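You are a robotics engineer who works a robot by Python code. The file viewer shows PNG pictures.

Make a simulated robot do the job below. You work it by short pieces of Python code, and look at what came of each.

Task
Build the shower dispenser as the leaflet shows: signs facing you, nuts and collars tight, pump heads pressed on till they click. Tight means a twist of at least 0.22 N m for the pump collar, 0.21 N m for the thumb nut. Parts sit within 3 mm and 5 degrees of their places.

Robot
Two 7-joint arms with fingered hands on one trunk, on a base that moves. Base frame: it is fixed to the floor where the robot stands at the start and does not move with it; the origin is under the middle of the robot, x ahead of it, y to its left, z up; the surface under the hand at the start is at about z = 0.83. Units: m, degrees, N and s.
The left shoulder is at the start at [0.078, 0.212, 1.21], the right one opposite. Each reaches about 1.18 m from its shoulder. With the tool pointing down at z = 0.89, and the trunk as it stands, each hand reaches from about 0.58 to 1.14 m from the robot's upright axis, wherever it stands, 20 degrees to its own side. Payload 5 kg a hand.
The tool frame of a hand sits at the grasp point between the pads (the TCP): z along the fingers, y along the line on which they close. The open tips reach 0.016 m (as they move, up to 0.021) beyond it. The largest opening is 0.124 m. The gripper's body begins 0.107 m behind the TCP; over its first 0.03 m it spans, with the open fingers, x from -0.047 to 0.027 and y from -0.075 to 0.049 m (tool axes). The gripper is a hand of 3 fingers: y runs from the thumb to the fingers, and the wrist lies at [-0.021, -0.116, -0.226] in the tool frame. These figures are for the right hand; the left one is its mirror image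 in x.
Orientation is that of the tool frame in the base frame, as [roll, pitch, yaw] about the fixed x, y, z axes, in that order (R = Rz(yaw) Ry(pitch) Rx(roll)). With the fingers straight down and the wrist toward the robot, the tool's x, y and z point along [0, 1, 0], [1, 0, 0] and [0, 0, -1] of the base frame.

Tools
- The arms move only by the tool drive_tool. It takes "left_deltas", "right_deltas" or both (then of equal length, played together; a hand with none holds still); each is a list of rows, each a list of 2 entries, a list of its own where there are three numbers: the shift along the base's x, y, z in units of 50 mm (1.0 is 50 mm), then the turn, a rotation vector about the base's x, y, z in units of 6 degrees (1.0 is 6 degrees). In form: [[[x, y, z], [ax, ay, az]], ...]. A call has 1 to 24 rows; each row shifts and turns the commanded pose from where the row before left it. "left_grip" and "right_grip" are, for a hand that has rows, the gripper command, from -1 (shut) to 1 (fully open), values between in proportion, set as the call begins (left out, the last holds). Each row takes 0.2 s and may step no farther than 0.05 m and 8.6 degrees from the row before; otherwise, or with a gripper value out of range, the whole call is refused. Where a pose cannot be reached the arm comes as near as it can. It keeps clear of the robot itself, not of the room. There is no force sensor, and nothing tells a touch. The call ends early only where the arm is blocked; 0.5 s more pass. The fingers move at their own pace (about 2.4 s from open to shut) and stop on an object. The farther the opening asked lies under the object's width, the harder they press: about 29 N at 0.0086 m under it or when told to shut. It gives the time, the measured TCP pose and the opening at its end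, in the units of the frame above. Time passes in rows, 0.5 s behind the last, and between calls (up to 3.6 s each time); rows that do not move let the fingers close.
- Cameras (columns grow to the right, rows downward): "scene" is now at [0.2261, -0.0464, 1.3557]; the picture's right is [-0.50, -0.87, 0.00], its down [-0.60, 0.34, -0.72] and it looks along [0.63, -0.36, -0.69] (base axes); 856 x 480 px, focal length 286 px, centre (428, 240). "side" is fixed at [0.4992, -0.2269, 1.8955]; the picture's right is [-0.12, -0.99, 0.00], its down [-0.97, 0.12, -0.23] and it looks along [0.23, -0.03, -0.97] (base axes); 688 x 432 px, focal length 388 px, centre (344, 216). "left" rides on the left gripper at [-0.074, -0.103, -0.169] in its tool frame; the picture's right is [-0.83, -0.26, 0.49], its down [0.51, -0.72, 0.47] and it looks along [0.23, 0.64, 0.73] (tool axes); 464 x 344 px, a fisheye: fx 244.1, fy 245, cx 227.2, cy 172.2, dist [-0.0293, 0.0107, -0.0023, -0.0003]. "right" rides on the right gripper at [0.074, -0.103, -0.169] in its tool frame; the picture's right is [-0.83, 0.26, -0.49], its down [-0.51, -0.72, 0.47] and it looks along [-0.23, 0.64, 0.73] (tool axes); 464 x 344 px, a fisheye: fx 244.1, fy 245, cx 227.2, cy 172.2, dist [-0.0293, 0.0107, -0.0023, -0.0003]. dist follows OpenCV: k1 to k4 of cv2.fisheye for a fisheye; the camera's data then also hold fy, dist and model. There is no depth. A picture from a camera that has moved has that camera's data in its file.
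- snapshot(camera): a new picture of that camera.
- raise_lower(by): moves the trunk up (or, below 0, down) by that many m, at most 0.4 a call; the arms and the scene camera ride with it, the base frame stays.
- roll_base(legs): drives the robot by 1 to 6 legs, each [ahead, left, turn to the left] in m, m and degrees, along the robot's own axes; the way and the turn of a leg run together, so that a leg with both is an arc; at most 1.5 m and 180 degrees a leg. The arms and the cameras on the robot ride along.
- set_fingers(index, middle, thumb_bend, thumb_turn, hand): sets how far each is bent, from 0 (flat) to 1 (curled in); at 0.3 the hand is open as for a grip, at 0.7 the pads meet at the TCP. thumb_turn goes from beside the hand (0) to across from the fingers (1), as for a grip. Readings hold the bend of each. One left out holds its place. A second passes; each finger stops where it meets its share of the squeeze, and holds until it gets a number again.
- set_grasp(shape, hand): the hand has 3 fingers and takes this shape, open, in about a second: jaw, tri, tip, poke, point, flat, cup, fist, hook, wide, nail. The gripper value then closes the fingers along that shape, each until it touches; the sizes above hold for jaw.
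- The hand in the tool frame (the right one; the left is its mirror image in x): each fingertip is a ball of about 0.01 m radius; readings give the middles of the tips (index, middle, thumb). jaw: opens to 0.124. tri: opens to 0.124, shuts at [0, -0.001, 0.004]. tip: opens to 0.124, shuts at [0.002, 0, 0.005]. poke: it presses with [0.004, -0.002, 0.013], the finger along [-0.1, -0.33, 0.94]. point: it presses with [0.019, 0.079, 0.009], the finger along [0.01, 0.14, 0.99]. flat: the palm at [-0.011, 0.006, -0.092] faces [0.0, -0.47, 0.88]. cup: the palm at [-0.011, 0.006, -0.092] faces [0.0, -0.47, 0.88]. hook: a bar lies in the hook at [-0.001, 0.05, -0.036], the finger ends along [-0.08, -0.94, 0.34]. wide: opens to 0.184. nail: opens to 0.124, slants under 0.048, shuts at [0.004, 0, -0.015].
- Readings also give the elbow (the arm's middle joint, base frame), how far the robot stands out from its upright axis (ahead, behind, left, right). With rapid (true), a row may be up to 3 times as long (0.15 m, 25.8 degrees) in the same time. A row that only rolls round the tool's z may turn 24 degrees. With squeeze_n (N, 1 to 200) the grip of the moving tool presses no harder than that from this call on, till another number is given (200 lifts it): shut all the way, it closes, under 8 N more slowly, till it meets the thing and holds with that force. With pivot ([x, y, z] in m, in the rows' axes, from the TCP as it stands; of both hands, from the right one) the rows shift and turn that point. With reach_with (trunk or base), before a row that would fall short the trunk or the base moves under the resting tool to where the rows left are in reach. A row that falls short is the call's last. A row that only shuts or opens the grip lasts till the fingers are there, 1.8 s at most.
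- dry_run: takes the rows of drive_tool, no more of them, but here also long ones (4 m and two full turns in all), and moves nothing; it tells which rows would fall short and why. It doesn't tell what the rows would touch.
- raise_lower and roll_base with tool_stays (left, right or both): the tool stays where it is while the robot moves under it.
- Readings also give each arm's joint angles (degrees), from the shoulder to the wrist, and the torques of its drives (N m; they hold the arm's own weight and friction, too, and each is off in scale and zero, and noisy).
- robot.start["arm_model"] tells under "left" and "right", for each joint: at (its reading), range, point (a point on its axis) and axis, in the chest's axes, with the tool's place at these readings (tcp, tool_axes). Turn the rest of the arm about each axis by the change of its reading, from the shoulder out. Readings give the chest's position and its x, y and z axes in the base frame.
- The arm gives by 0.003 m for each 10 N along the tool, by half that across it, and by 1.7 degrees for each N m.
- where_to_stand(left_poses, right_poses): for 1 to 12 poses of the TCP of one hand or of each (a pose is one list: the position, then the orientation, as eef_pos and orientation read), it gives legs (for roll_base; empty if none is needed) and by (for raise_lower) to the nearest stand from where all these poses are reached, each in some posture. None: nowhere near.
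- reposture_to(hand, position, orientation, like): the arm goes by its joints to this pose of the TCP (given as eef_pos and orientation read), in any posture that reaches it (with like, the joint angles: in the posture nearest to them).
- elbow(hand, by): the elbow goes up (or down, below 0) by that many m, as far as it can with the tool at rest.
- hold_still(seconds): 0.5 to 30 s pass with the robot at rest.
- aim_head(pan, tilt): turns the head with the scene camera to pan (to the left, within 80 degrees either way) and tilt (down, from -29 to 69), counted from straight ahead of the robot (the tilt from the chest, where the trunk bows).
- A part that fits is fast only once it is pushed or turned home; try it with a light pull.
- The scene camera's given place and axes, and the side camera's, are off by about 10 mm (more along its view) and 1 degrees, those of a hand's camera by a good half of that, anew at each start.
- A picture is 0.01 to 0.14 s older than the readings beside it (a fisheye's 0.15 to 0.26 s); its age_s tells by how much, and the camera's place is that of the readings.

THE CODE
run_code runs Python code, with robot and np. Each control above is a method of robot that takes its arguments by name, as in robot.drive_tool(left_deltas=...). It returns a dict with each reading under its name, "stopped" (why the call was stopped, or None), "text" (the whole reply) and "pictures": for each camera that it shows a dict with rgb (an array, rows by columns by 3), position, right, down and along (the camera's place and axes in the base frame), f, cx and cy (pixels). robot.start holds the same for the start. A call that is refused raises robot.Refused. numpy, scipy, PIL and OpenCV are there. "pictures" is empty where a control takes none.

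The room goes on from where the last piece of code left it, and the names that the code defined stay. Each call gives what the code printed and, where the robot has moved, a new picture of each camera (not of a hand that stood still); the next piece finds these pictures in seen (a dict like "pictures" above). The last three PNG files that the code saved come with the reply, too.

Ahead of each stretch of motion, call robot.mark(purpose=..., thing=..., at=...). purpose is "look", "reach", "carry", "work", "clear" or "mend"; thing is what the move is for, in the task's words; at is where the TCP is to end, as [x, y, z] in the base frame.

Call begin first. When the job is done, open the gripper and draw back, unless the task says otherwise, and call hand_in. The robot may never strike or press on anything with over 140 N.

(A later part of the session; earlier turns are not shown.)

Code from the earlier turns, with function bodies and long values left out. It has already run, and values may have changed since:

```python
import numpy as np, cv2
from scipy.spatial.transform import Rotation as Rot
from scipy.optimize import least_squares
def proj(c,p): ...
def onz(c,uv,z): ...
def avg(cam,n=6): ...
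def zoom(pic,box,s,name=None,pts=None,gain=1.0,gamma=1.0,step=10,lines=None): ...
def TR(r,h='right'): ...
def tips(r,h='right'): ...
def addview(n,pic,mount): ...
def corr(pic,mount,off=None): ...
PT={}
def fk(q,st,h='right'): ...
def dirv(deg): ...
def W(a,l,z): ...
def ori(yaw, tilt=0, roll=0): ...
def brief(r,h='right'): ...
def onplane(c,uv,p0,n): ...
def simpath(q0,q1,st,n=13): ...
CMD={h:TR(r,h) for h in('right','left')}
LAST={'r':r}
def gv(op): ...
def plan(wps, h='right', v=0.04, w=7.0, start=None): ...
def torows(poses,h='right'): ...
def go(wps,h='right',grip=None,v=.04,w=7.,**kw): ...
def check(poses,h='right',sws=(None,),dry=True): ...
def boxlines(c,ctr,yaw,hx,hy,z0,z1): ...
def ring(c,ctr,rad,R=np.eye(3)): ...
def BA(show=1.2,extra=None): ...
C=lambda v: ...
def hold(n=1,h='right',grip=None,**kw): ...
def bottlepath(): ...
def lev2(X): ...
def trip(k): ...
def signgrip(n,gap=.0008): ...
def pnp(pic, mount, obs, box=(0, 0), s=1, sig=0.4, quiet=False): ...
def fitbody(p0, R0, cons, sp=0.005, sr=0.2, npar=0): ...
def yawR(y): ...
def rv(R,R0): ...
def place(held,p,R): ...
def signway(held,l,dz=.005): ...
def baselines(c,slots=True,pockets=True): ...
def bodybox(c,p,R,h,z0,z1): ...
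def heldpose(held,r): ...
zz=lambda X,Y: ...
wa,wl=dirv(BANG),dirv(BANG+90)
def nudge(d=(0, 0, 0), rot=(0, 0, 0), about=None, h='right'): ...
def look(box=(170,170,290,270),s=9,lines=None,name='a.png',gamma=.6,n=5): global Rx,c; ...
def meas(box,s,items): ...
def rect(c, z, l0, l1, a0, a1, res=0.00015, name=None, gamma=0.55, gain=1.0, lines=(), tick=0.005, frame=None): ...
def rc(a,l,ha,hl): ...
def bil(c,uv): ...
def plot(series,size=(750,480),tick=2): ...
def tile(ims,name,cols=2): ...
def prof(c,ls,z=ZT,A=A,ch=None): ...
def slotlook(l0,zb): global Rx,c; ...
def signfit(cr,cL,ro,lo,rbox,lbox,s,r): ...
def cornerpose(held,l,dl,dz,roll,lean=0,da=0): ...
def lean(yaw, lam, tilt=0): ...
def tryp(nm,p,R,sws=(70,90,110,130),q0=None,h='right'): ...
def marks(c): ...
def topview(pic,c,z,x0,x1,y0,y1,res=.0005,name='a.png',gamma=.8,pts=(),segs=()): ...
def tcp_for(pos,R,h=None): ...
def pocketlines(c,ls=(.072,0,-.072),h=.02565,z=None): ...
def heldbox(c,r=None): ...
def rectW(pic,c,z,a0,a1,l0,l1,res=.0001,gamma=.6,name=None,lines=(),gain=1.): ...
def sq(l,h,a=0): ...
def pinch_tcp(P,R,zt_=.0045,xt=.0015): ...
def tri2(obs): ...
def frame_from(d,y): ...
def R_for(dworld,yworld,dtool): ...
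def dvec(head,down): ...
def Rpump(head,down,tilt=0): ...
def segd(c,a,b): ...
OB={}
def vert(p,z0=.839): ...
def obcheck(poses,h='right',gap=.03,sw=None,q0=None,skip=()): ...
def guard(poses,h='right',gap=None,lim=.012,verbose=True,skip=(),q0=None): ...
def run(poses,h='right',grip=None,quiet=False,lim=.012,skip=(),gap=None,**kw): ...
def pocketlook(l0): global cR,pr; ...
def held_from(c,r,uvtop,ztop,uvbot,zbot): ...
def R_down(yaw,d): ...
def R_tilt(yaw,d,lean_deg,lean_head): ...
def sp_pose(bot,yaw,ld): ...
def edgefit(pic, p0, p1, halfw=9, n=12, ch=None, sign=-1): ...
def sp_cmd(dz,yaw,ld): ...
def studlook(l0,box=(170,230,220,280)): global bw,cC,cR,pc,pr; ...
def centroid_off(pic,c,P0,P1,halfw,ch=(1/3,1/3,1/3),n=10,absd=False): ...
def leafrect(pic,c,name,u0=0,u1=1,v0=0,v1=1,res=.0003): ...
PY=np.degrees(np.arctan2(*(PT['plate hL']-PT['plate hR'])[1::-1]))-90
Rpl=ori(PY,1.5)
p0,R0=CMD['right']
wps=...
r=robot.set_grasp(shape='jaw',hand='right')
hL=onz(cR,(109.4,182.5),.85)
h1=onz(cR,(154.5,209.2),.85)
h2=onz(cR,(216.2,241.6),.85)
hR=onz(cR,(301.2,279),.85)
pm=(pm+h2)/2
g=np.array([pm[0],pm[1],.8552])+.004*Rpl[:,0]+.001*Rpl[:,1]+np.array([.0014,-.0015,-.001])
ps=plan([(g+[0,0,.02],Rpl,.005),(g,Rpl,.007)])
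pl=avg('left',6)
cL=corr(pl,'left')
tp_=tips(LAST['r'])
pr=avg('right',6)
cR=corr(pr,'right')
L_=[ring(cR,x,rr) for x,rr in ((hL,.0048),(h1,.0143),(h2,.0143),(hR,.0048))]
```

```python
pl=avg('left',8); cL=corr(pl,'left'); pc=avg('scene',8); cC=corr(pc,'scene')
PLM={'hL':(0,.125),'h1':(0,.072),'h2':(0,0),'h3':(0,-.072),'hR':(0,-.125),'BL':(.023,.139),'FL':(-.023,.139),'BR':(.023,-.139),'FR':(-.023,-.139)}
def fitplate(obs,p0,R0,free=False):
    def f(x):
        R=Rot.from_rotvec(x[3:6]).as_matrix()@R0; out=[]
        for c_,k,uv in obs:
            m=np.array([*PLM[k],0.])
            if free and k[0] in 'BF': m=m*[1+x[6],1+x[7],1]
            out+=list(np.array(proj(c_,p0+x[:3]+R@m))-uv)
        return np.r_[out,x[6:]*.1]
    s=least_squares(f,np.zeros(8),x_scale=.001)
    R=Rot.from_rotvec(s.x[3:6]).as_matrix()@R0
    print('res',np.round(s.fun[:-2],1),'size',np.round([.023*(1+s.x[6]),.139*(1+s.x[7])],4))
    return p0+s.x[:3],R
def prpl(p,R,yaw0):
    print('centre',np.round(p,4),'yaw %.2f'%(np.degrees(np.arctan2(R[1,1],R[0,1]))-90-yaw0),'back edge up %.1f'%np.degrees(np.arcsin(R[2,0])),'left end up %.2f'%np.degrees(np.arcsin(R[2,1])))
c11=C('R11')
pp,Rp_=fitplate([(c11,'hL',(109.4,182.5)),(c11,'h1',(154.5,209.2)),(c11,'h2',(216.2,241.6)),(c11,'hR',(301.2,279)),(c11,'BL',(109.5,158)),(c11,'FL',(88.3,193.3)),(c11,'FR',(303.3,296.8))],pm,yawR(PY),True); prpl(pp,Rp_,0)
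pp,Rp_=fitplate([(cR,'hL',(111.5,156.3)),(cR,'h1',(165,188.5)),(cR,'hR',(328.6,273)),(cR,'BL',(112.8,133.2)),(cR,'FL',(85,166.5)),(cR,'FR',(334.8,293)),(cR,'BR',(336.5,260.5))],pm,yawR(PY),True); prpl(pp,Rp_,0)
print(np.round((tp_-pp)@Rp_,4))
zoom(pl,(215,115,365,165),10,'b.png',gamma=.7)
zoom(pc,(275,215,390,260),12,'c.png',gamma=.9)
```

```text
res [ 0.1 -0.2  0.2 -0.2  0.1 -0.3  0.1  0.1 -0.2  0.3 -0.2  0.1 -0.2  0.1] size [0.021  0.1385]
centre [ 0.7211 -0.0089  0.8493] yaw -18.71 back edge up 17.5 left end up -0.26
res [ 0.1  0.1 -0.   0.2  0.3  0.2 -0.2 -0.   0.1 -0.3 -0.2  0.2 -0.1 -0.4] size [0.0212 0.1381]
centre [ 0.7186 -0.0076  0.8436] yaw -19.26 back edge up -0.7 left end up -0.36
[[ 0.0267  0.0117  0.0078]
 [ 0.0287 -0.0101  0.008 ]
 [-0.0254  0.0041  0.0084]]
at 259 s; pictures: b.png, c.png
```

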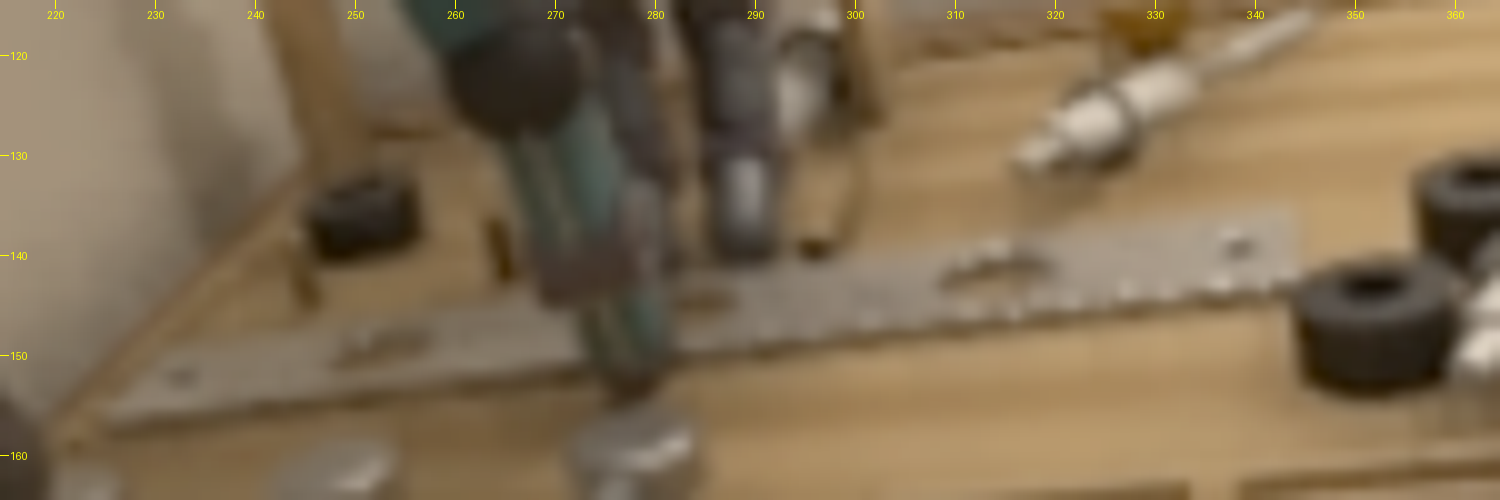

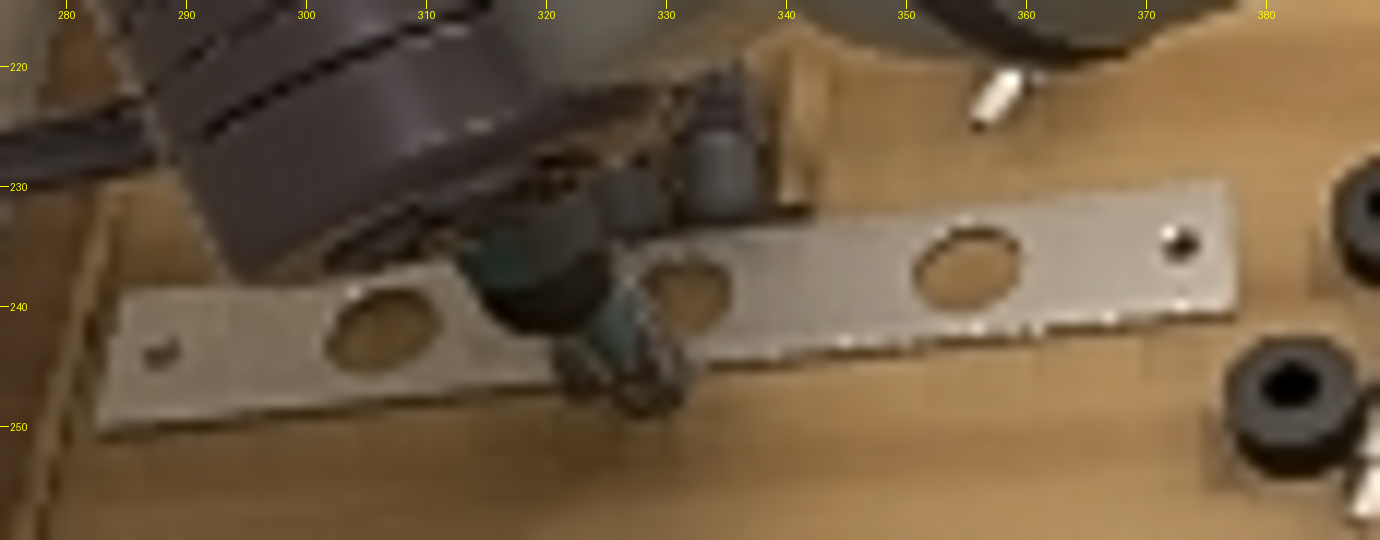

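```python
pm=pp.copy(); PY=-19.26
robot.mark(purpose='mend',thing='top plate',at=[pm[0],pm[1],.85])
p0,R0=CMD['right']
Rpl=ori(PY+1.5,1.0)
g=np.array([pm[0],pm[1],.878])-.0025*Rpl[:,0]+np.array([.0016,-.0017,-.001])
run(plan([(p0+[0,0,.006],R0,.003),(g,Rpl,.012)]),grip=gv(.06),quiet=True)
r=robot.set_grasp(shape='nail',hand='right'); LAST['r']=r; print(r['right_fingertips'],r['right_finger_gap'],r['right_bend'])
hold(1,grip=gv(.048),squeeze_n=5)
print(LAST['r']['right_fingertips'])
tp_=tips(LAST['r'])
pr=avg('right',6); cR=corr(pr,'right'); pl=avg('left',6); cL=corr(pl,'left')
def platelines(c,p,R):
    P=lambda a,l:p+R@np.array([a,l,0])
    L_=[ring(c,P(0,l),rr,R) for l,rr in ((.125,.0048),(.072,.0143),(0,.0143),(-.072,.0143),(-.125,.0048))]
    ls=np.linspace(-.1385,.1385,15)
    return L_+[np.array([proj(c,P(.021,l)) for l in ls]+[proj(c,P(-.021,l)) for l in ls[::-1]]+[proj(c,P(.021,ls[0]))])]
zoom(pr,(170,140,310,290),7,'a.png',lines=platelines(cR,pp,Rp_),gamma=.5,pts=[proj(cR,x) for x in tp_])
zoom(pl,(250,100,320,160),14,'b.png',gamma=.7,pts=[proj(cL,x) for x in tp_])
```

```text
[[-0.0002, 0.0712, 0.0027], [-0.0135, -0.0039, -0.0535], [-0.0002, -0.0716, 0.0012]] 0.1191 [0.3, 0.91, 0.33, 0.98]
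stopped: None | t 264.7 | pos [0.717, -0.009, 0.8791] [179.1, 0.1, 72.2] gap 0.0494 bend [0.64, 0.93, 0.45, 1.0]
  q [90.8, 22.9, -112.8, 93.8, -140.1, 72.0, -72.1] elbow [0.461, -0.3649, 1.2967] chest [-0.0085, 0.0004, 1.3744] pitch 8.8
  clear {'leaf': 0.09, 'left': 0.085, 'top': 0.086} sw 104
  off cmd mm [-2.5  2.7  2.1] deg [-0.06  0.13 -0.04]
[[0.0025, 0.0344, -0.014], [-0.0134, -0.0041, -0.0572], [0.0034, -0.0336, -0.016]]
at 265 s; pictures: scene, right, side, a.png, b.png
```

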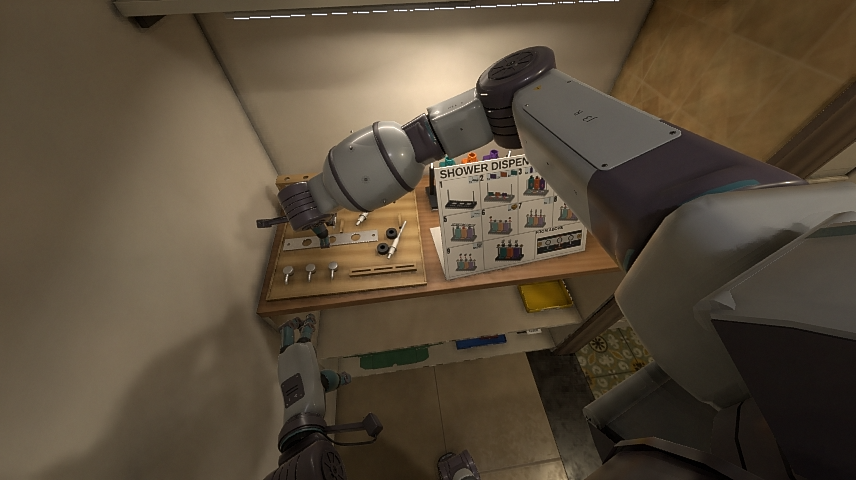

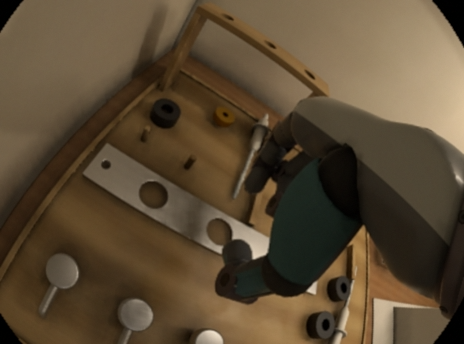

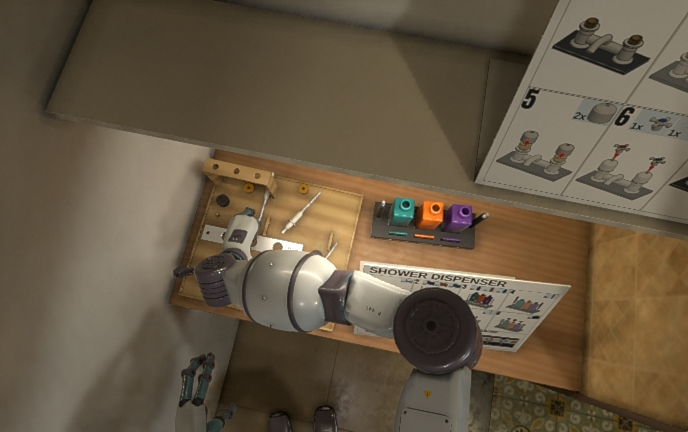

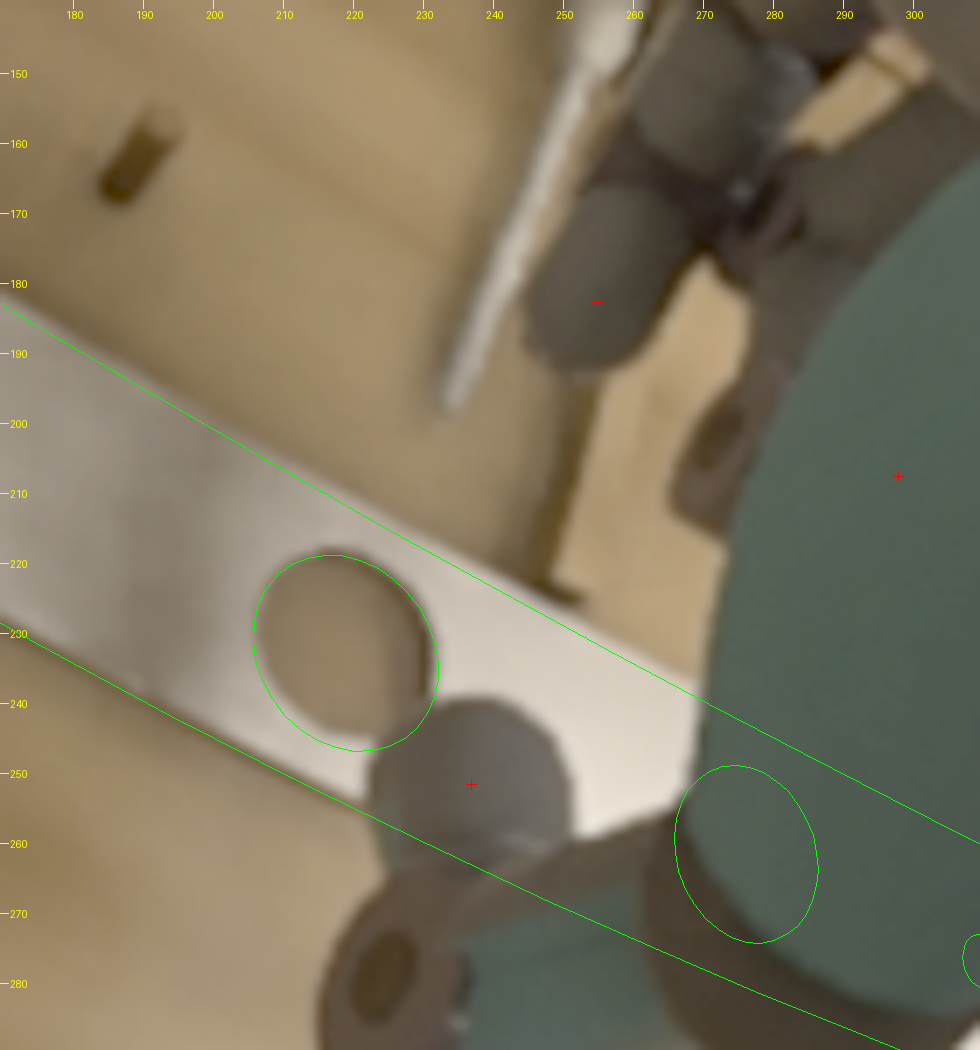

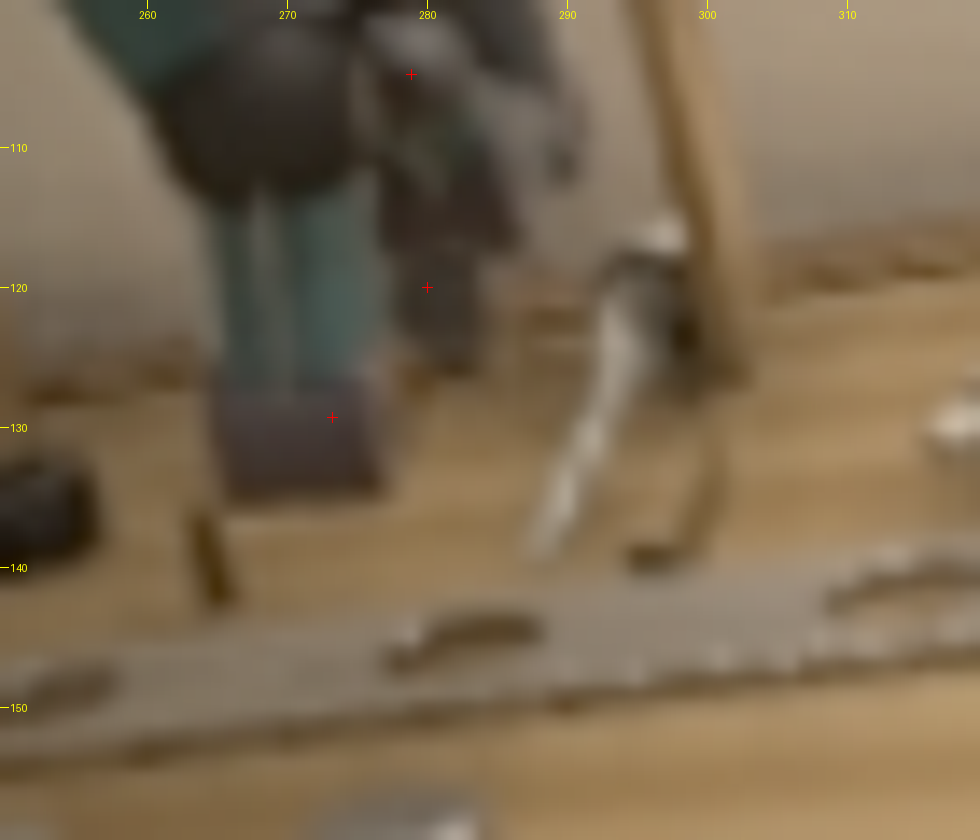

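```python
i1=zoom(pr,(75,135,185,215),6,None,gamma=.6); i2=zoom(pr,(195,205,335,305),6,None,gamma=.6); tile([i1,i2],'a.png')
hc=onz(cR,(219.2,231.8),.8436); pt1=onz(cR,(234,197.3),.8425)
print(hc,pm,(pt1-hc)@ori(PY))
Rpl=ori(PY-.8,1.7)
tgt=np.array([hc[0],hc[1],.8405])-Rpl@np.array([.003,.0004,0])
print(tgt, TR(LAST['r'])[0], CMD['right'][0], cR['position']-TR(LAST['r'])[0]-TR(LAST['r'])[1]@np.array([.074,-.103,-.169]))
```

```text
[ 0.7195 -0.0076  0.8436] [ 0.7186 -0.0076  0.8436] [-0.0035  0.0463  0.0011]
[ 0.7181 -0.0102  0.8405] [ 0.717  -0.009   0.8791] [ 0.7195 -0.0117  0.877 ] [ 0.0008  0.0009 -0.0051]
at 265 s; pictures: a.png
```

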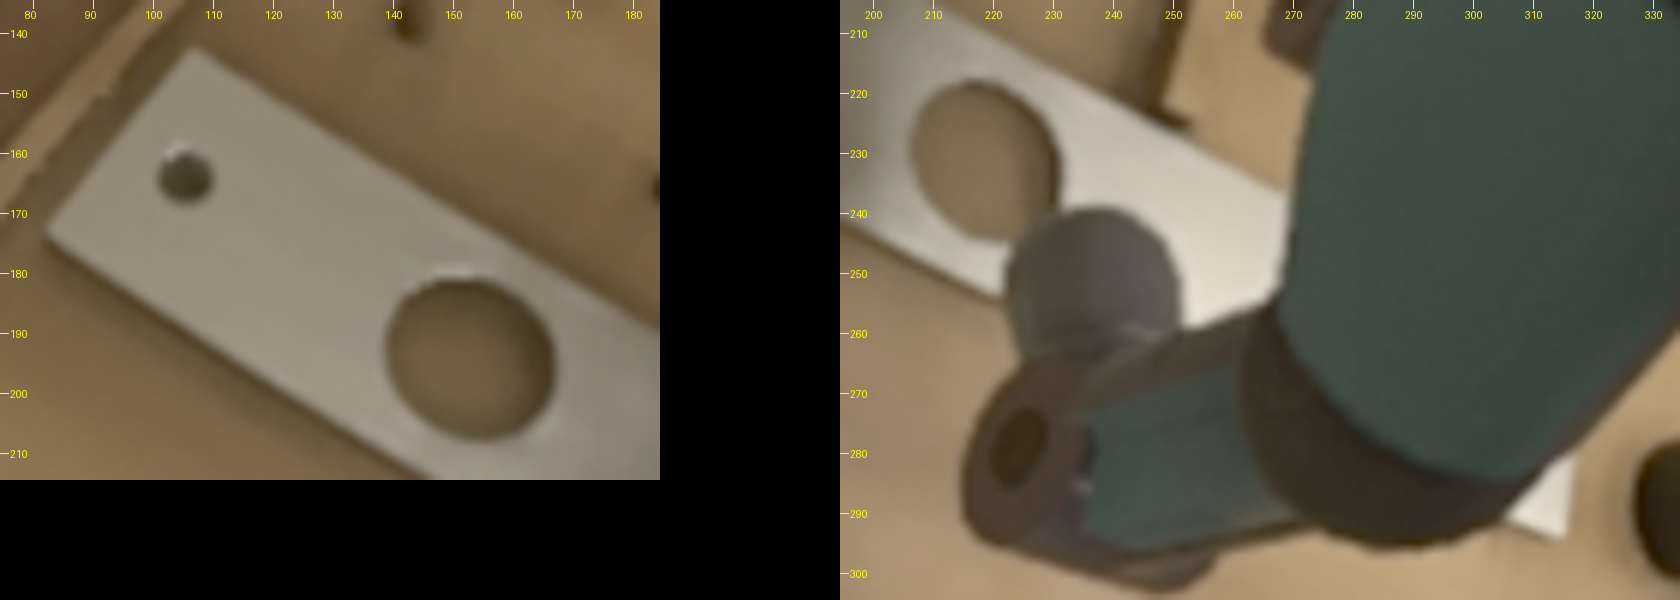

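```python
g=tgt+np.array([.0019,-.0019,0])
run(plan([(g+[0,0,.012],Rpl,.01),(g+[0,0,-.001],Rpl,.004)]),quiet=True); brief(LAST['r']); print(TR(LAST['r'])[0]-CMD['right'][0],LAST['r']['right_joint torques'],LAST['r']['right_fingertips'])
tp_=tips(LAST['r']); print(np.round((tp_-hc)@ori(PY),4))
pr=avg('right',6); cR=corr(pr,'right'); pl=avg('left',6); cL=corr(pl,'left'); pc=avg('scene',6)
zoom(pr,(190,150,310,290),7,'a.png',lines=platelines(cR,hc,Rp_),gamma=.5,pts=[proj(cR,x) for x in tp_])
i1=zoom(pl,(255,120,305,165),14,None,gamma=.7,pts=[proj(cL,x) for x in tp_])
i2=zoom(pc,(305,215,355,260),14,None,gamma=.8); tile([i1,i2],'b.png')
```

```text
stopped: None | t 266.6 | pos [0.7201, -0.0104, 0.8414] [178.3, 0.1, 69.8] gap 0.0484 bend [0.64, 0.93, 0.45, 1.0]
  q [87.9, 21.1, -113.6, 90.4, -142.6, 72.0, -69.2] elbow [0.4556, -0.357, 1.2715] chest [-0.0085, 0.0004, 1.3744] pitch 8.8
  clear {'leaf': 0.082, 'left': 0.079, 'top': 0.049} sw 104
[0.0001 0.0017 0.0019] [42.78, -1.09, 11.12, 0.38, -0.95, 0.57, 0.32] [[0.0025, 0.0344, -0.014], [-0.0134, -0.0041, -0.0572], [0.0034, -0.0336, -0.016]]
[[-0.0005  0.0355 -0.0128]
 [-0.0157 -0.0045 -0.0549]
 [ 0.0015 -0.0325 -0.0128]]
at 267 s; pictures: scene, right, side, a.png, b.png
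```

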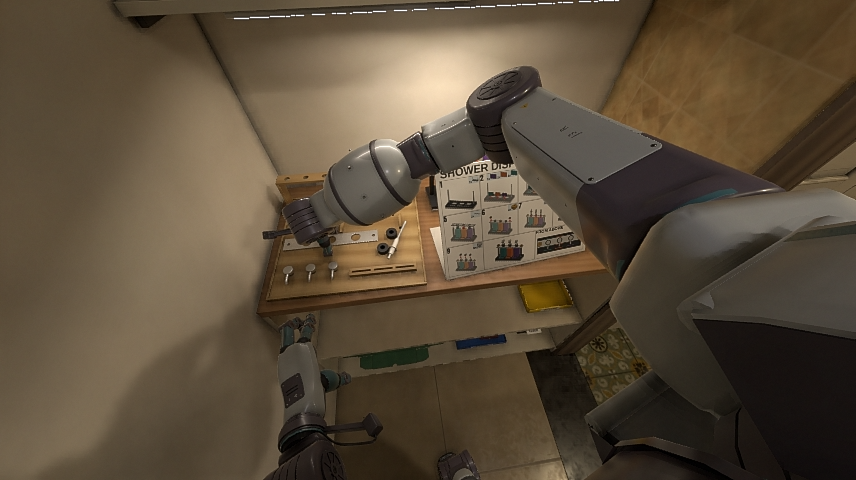

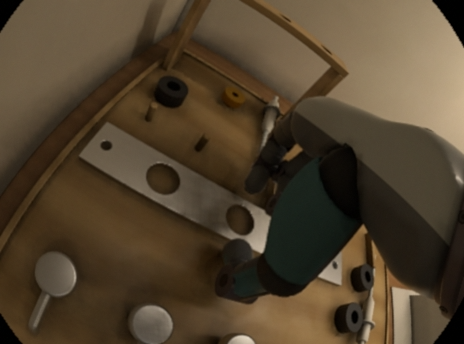

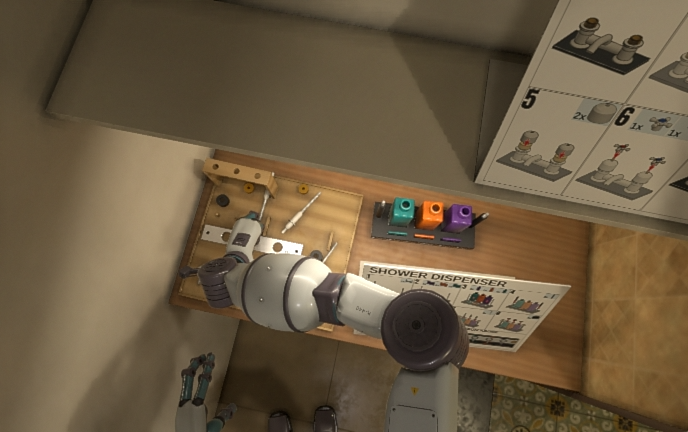

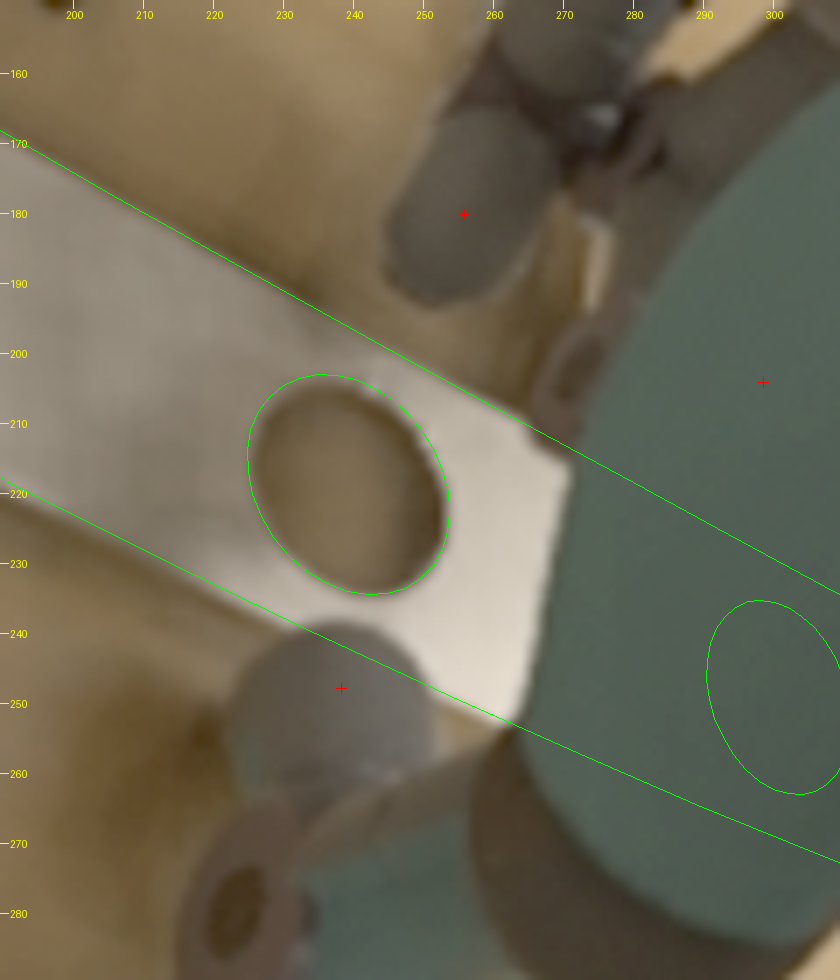

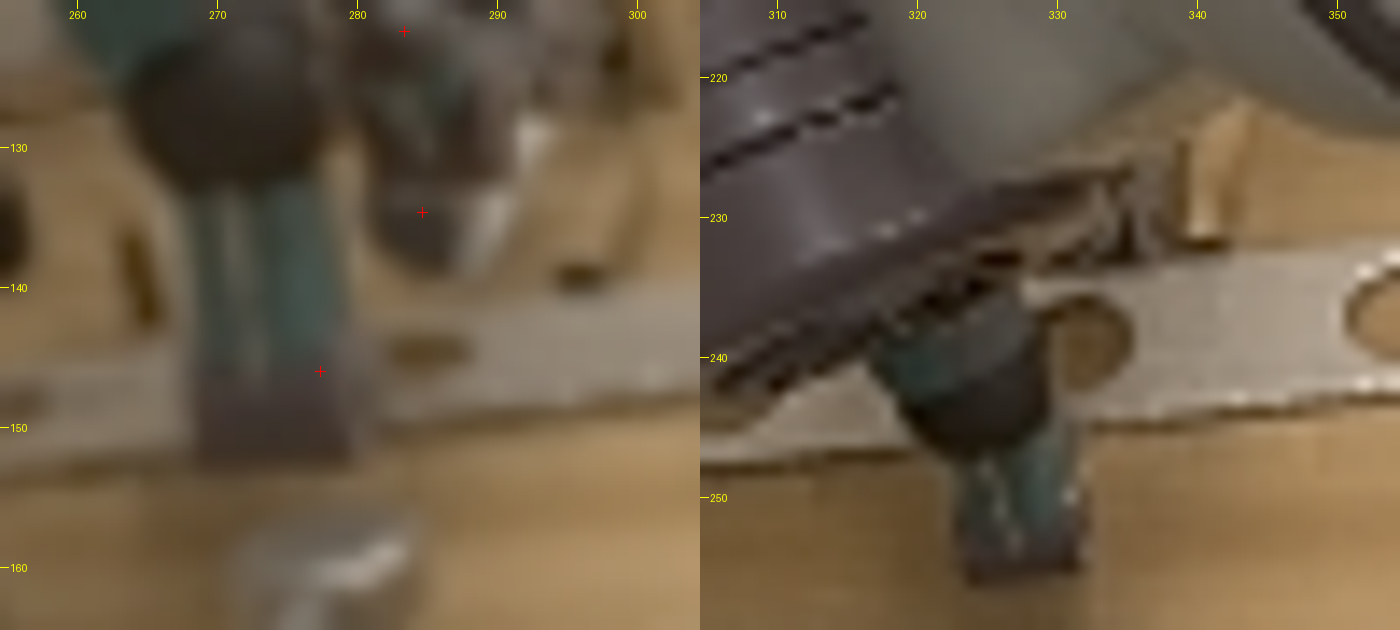

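```python
fk0=fk(np.array(LAST['r']['right_joint angles']),LAST['r'])[0]
go([(*nudge((-.0008,0,-.006)),.002)],quiet=True); brief(LAST['r']); print(TR(LAST['r'])[0]-CMD['right'][0],LAST['r']['right_joint torques'],LAST['r']['right_fingertips'])
print('fk moved',fk(np.array(LAST['r']['right_joint angles']),LAST['r'])[0]-fk0)
tp_=tips(LAST['r']); print(np.round((tp_-hc)@ori(PY),4))
pr=avg('right',6); cR=corr(pr,'right'); pl=avg('left',6); cL=corr(pl,'left'); pc=avg('scene',6)
zoom(pr,(190,150,310,290),7,'a.png',lines=platelines(cR,hc,Rp_),gamma=.5,pts=[proj(cR,x) for x in tp_])
i1=zoom(pl,(255,120,305,165),14,None,gamma=.7,pts=[proj(cL,x) for x in tp_])
i2=zoom(pc,(305,215,355,260),14,None,gamma=.8); tile([i1,i2],'b.png')
```

```text
stopped: None | t 267.9 | pos [0.7185, -0.0105, 0.8344] [178.4, 0.1, 69.8] gap 0.0484 bend [0.64, 0.93, 0.45, 1.0]
  q [87.4, 20.9, -113.8, 90.0, -143.0, 71.8, -69.0] elbow [0.456, -0.3488, 1.2647] chest [-0.0085, 0.0004, 1.3744] pitch 8.8
  clear {'leaf': 0.081, 'left': 0.079, 'top': 0.042} sw 104
[-0.0007  0.0014  0.0009] [43.6, 0.27, 11.35, 1.42, -0.81, 0.72, 0.39] [[0.0025, 0.0344, -0.014], [-0.0134, -0.0041, -0.0572], [0.0034, -0.0336, -0.016]]
fk moved [-0.0015 -0.     -0.007 ]
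[[-0.0011  0.0341 -0.0058]
 [-0.0163 -0.0059 -0.0479]
 [ 0.0009 -0.0339 -0.0058]]
at 268 s; pictures: scene, right, side, a.png, b.png
```

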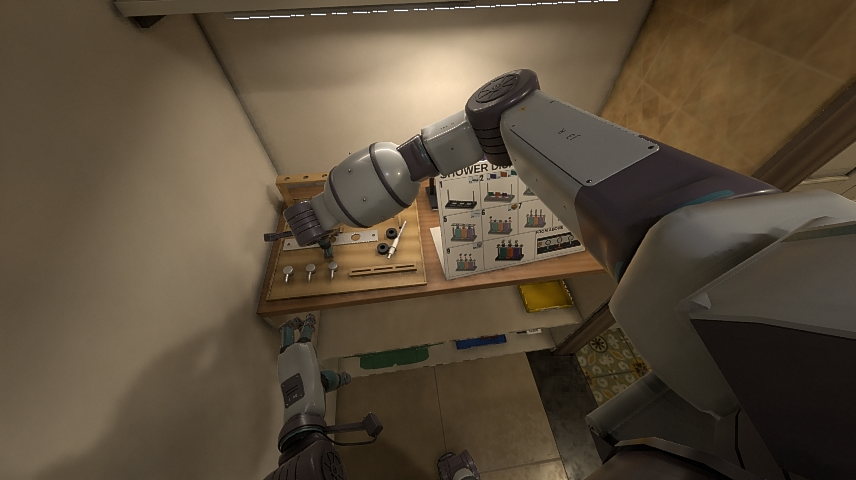

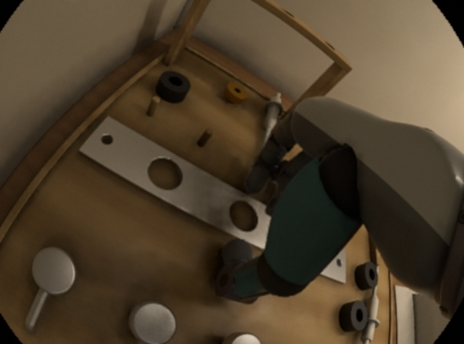

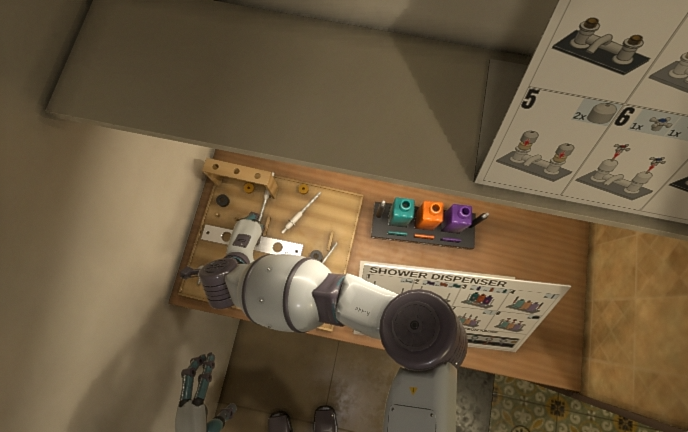

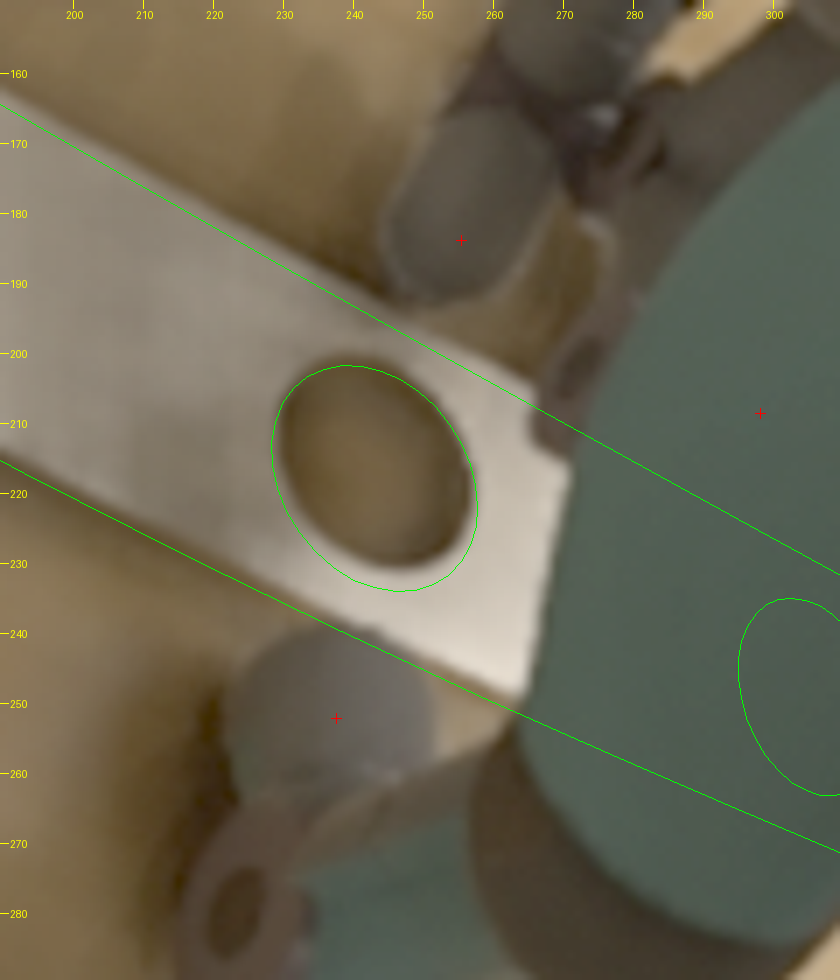

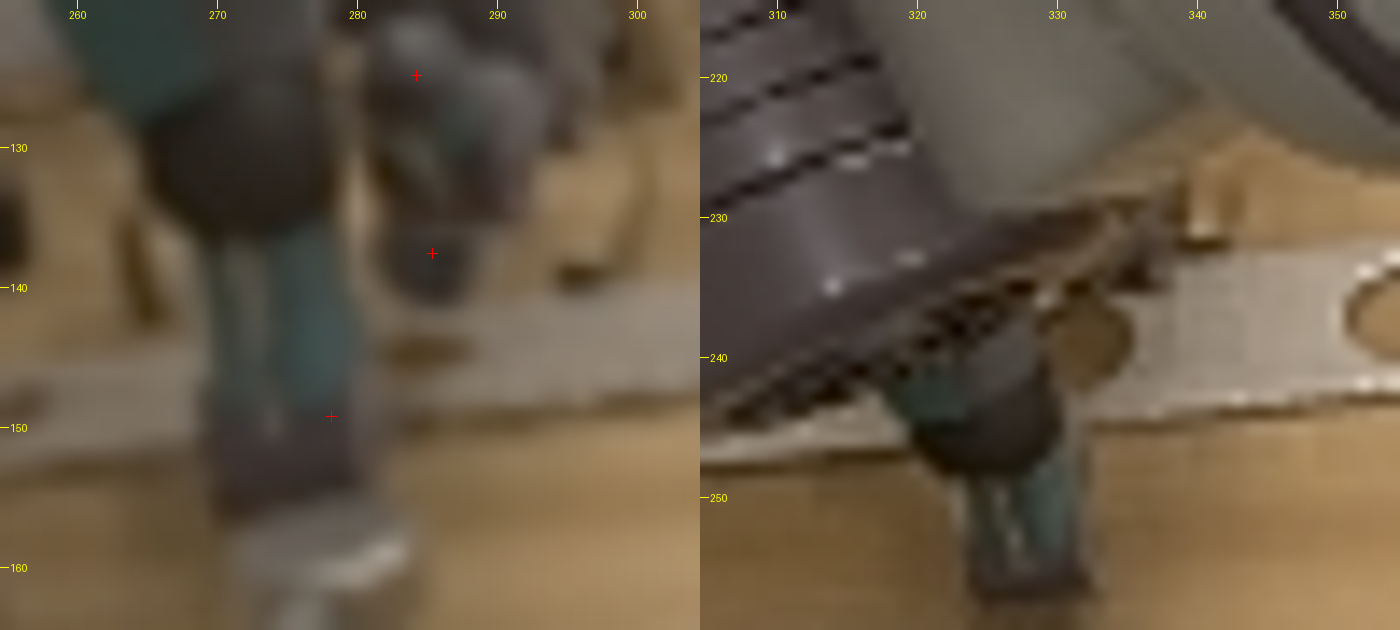

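```python
fk0=fk(np.array(LAST['r']['right_joint angles']),LAST['r'])[0]
go([(*nudge((0,0,-.003)),.0015)],quiet=True); brief(LAST['r']); print(TR(LAST['r'])[0]-CMD['right'][0],LAST['r']['right_joint torques'],LAST['r']['right_fingertips'])
print('fk moved',fk(np.array(LAST['r']['right_joint angles']),LAST['r'])[0]-fk0)
pr1=pr
pr=avg('right',6); cR=corr(pr,'right')
def shift_between(pa,pb,box):
    a=np.asarray(pa['rgb'],np.float32).mean(2)[box[1]:box[3],box[0]:box[2]]; b=np.asarray(pb['rgb'],np.float32).mean(2)[box[1]:box[3],box[0]:box[2]]
    M=np.eye(2,3,dtype=np.float32)
    _,M=cv2.findTransformECC(a,b,M,cv2.MOTION_TRANSLATION,(3,100,1e-6),None,3)
    return M[:,2]
print(shift_between(pr1,pr,(140,150,190,195)),shift_between(pr1,pr,(120,295,185,343)),shift_between(pr1,pr,(325,245,350,285)))
print(proj(cR,hc+.072*dirv(PY+90)+[0,0,.001])-proj(cR,hc+.072*dirv(PY+90)),proj(cR,PT['head2']+[0,0,.001])-proj(cR,PT['head2']),proj(cR,hc-.125*dirv(PY+90)+[0,0,.001])-proj(cR,hc-.125*dirv(PY+90)))
```

```text
stopped: None | t 268.9 | pos [0.7189, -0.01, 0.8329] [178.3, 0.1, 69.8] gap 0.048 bend [0.64, 0.93, 0.43, 1.0]
  q [87.2, 20.8, -113.9, 89.8, -143.2, 71.6, -68.9] elbow [0.4564, -0.3515, 1.2658] chest [-0.0088, 0.0004, 1.3745] pitch 8.8
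  clear {'leaf': 0.08, 'left': 0.079, 'top': 0.04} sw 104
[-0.0003  0.0019  0.0024] [40.52, 0.51, 10.42, 1.51, -0.47, 0.48, 0.48] [[0.0025, 0.0333, -0.0154], [-0.0134, -0.0041, -0.0572], [0.0035, -0.0352, -0.017]]
fk moved [-0.0003  0.0004 -0.0024]
[ 1.3617 -1.4267] [ 1.7149 -0.3752] [ 1.273  -1.1181]
[ 0.3911 -0.669 ] [0.4346 0.0986] [ 0.723  -0.2617]
at 269 s; pictures: scene, side
```

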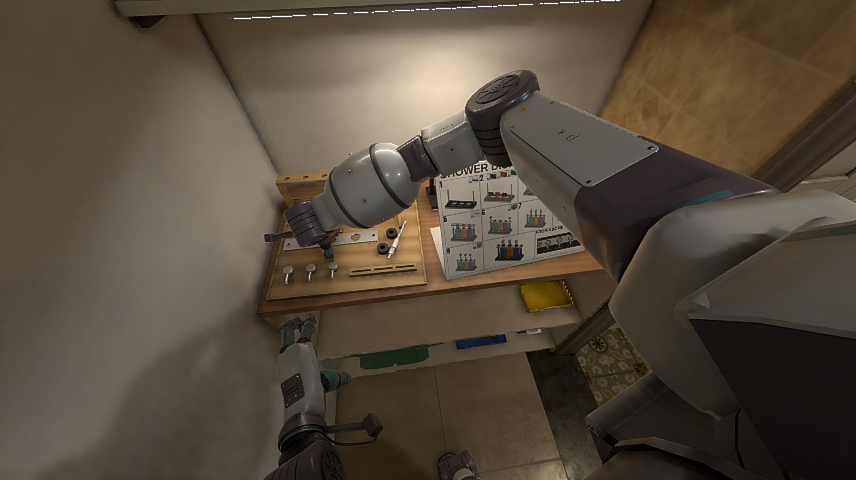

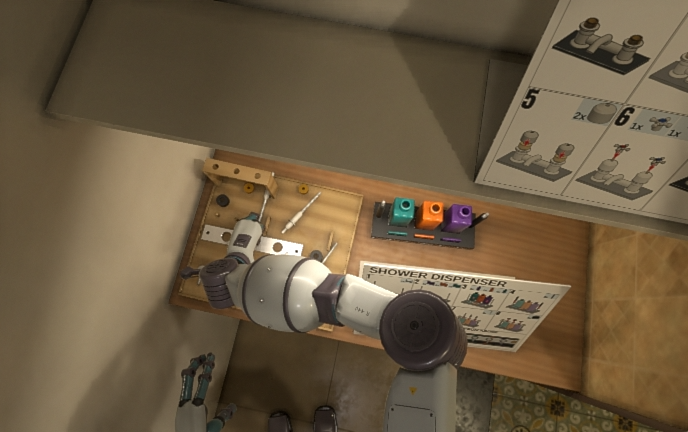

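```python
hold(1,grip=-1,squeeze_n=8); print(LAST['r']['right_fingertips'],LAST['r']['right_joint torques'])
pr=avg('right',6); cR=corr(pr,'right'); pl=avg('left',6); cL=corr(pl,'left')
tp_=tips(LAST['r']); print(np.round((tp_-hc)@ori(PY),4))
zoom(pr,(70,100,360,300),5,'a.png',lines=platelines(cR,hc,Rp_),gamma=.5,pts=[proj(cR,x) for x in tp_])
zoom(pl,(215,115,365,165),10,'b.png',gamma=.7)
```

```text
stopped: None | t 269.6 | pos [0.7187, -0.01, 0.833] [178.3, 0.0, 69.8] gap 0.0402 bend [0.69, 0.93, 0.49, 1.0]
  q [87.2, 20.9, -113.9, 89.9, -143.2, 71.6, -68.8] elbow [0.4564, -0.3515, 1.2658] chest [-0.0088, 0.0004, 1.3745] pitch 8.8
  clear {'leaf': 0.08, 'left': 0.08, 'top': 0.039} sw 104
  off cmd mm [-0.5  1.9  2.5] deg [-0.   -0.   -0.14]
[[0.0038, 0.0282, -0.0146], [-0.0134, -0.0041, -0.0572], [0.0035, -0.0306, -0.0169]] [40.8, 0.9, 9.83, 0.53, -0.45, 0.6, 0.39]
[[ 0.0008  0.0279 -0.0048]
 [-0.0159 -0.0059 -0.0465]
 [ 0.0014 -0.031  -0.0054]]
at 270 s; pictures: scene, right, side, a.png, b.png
```

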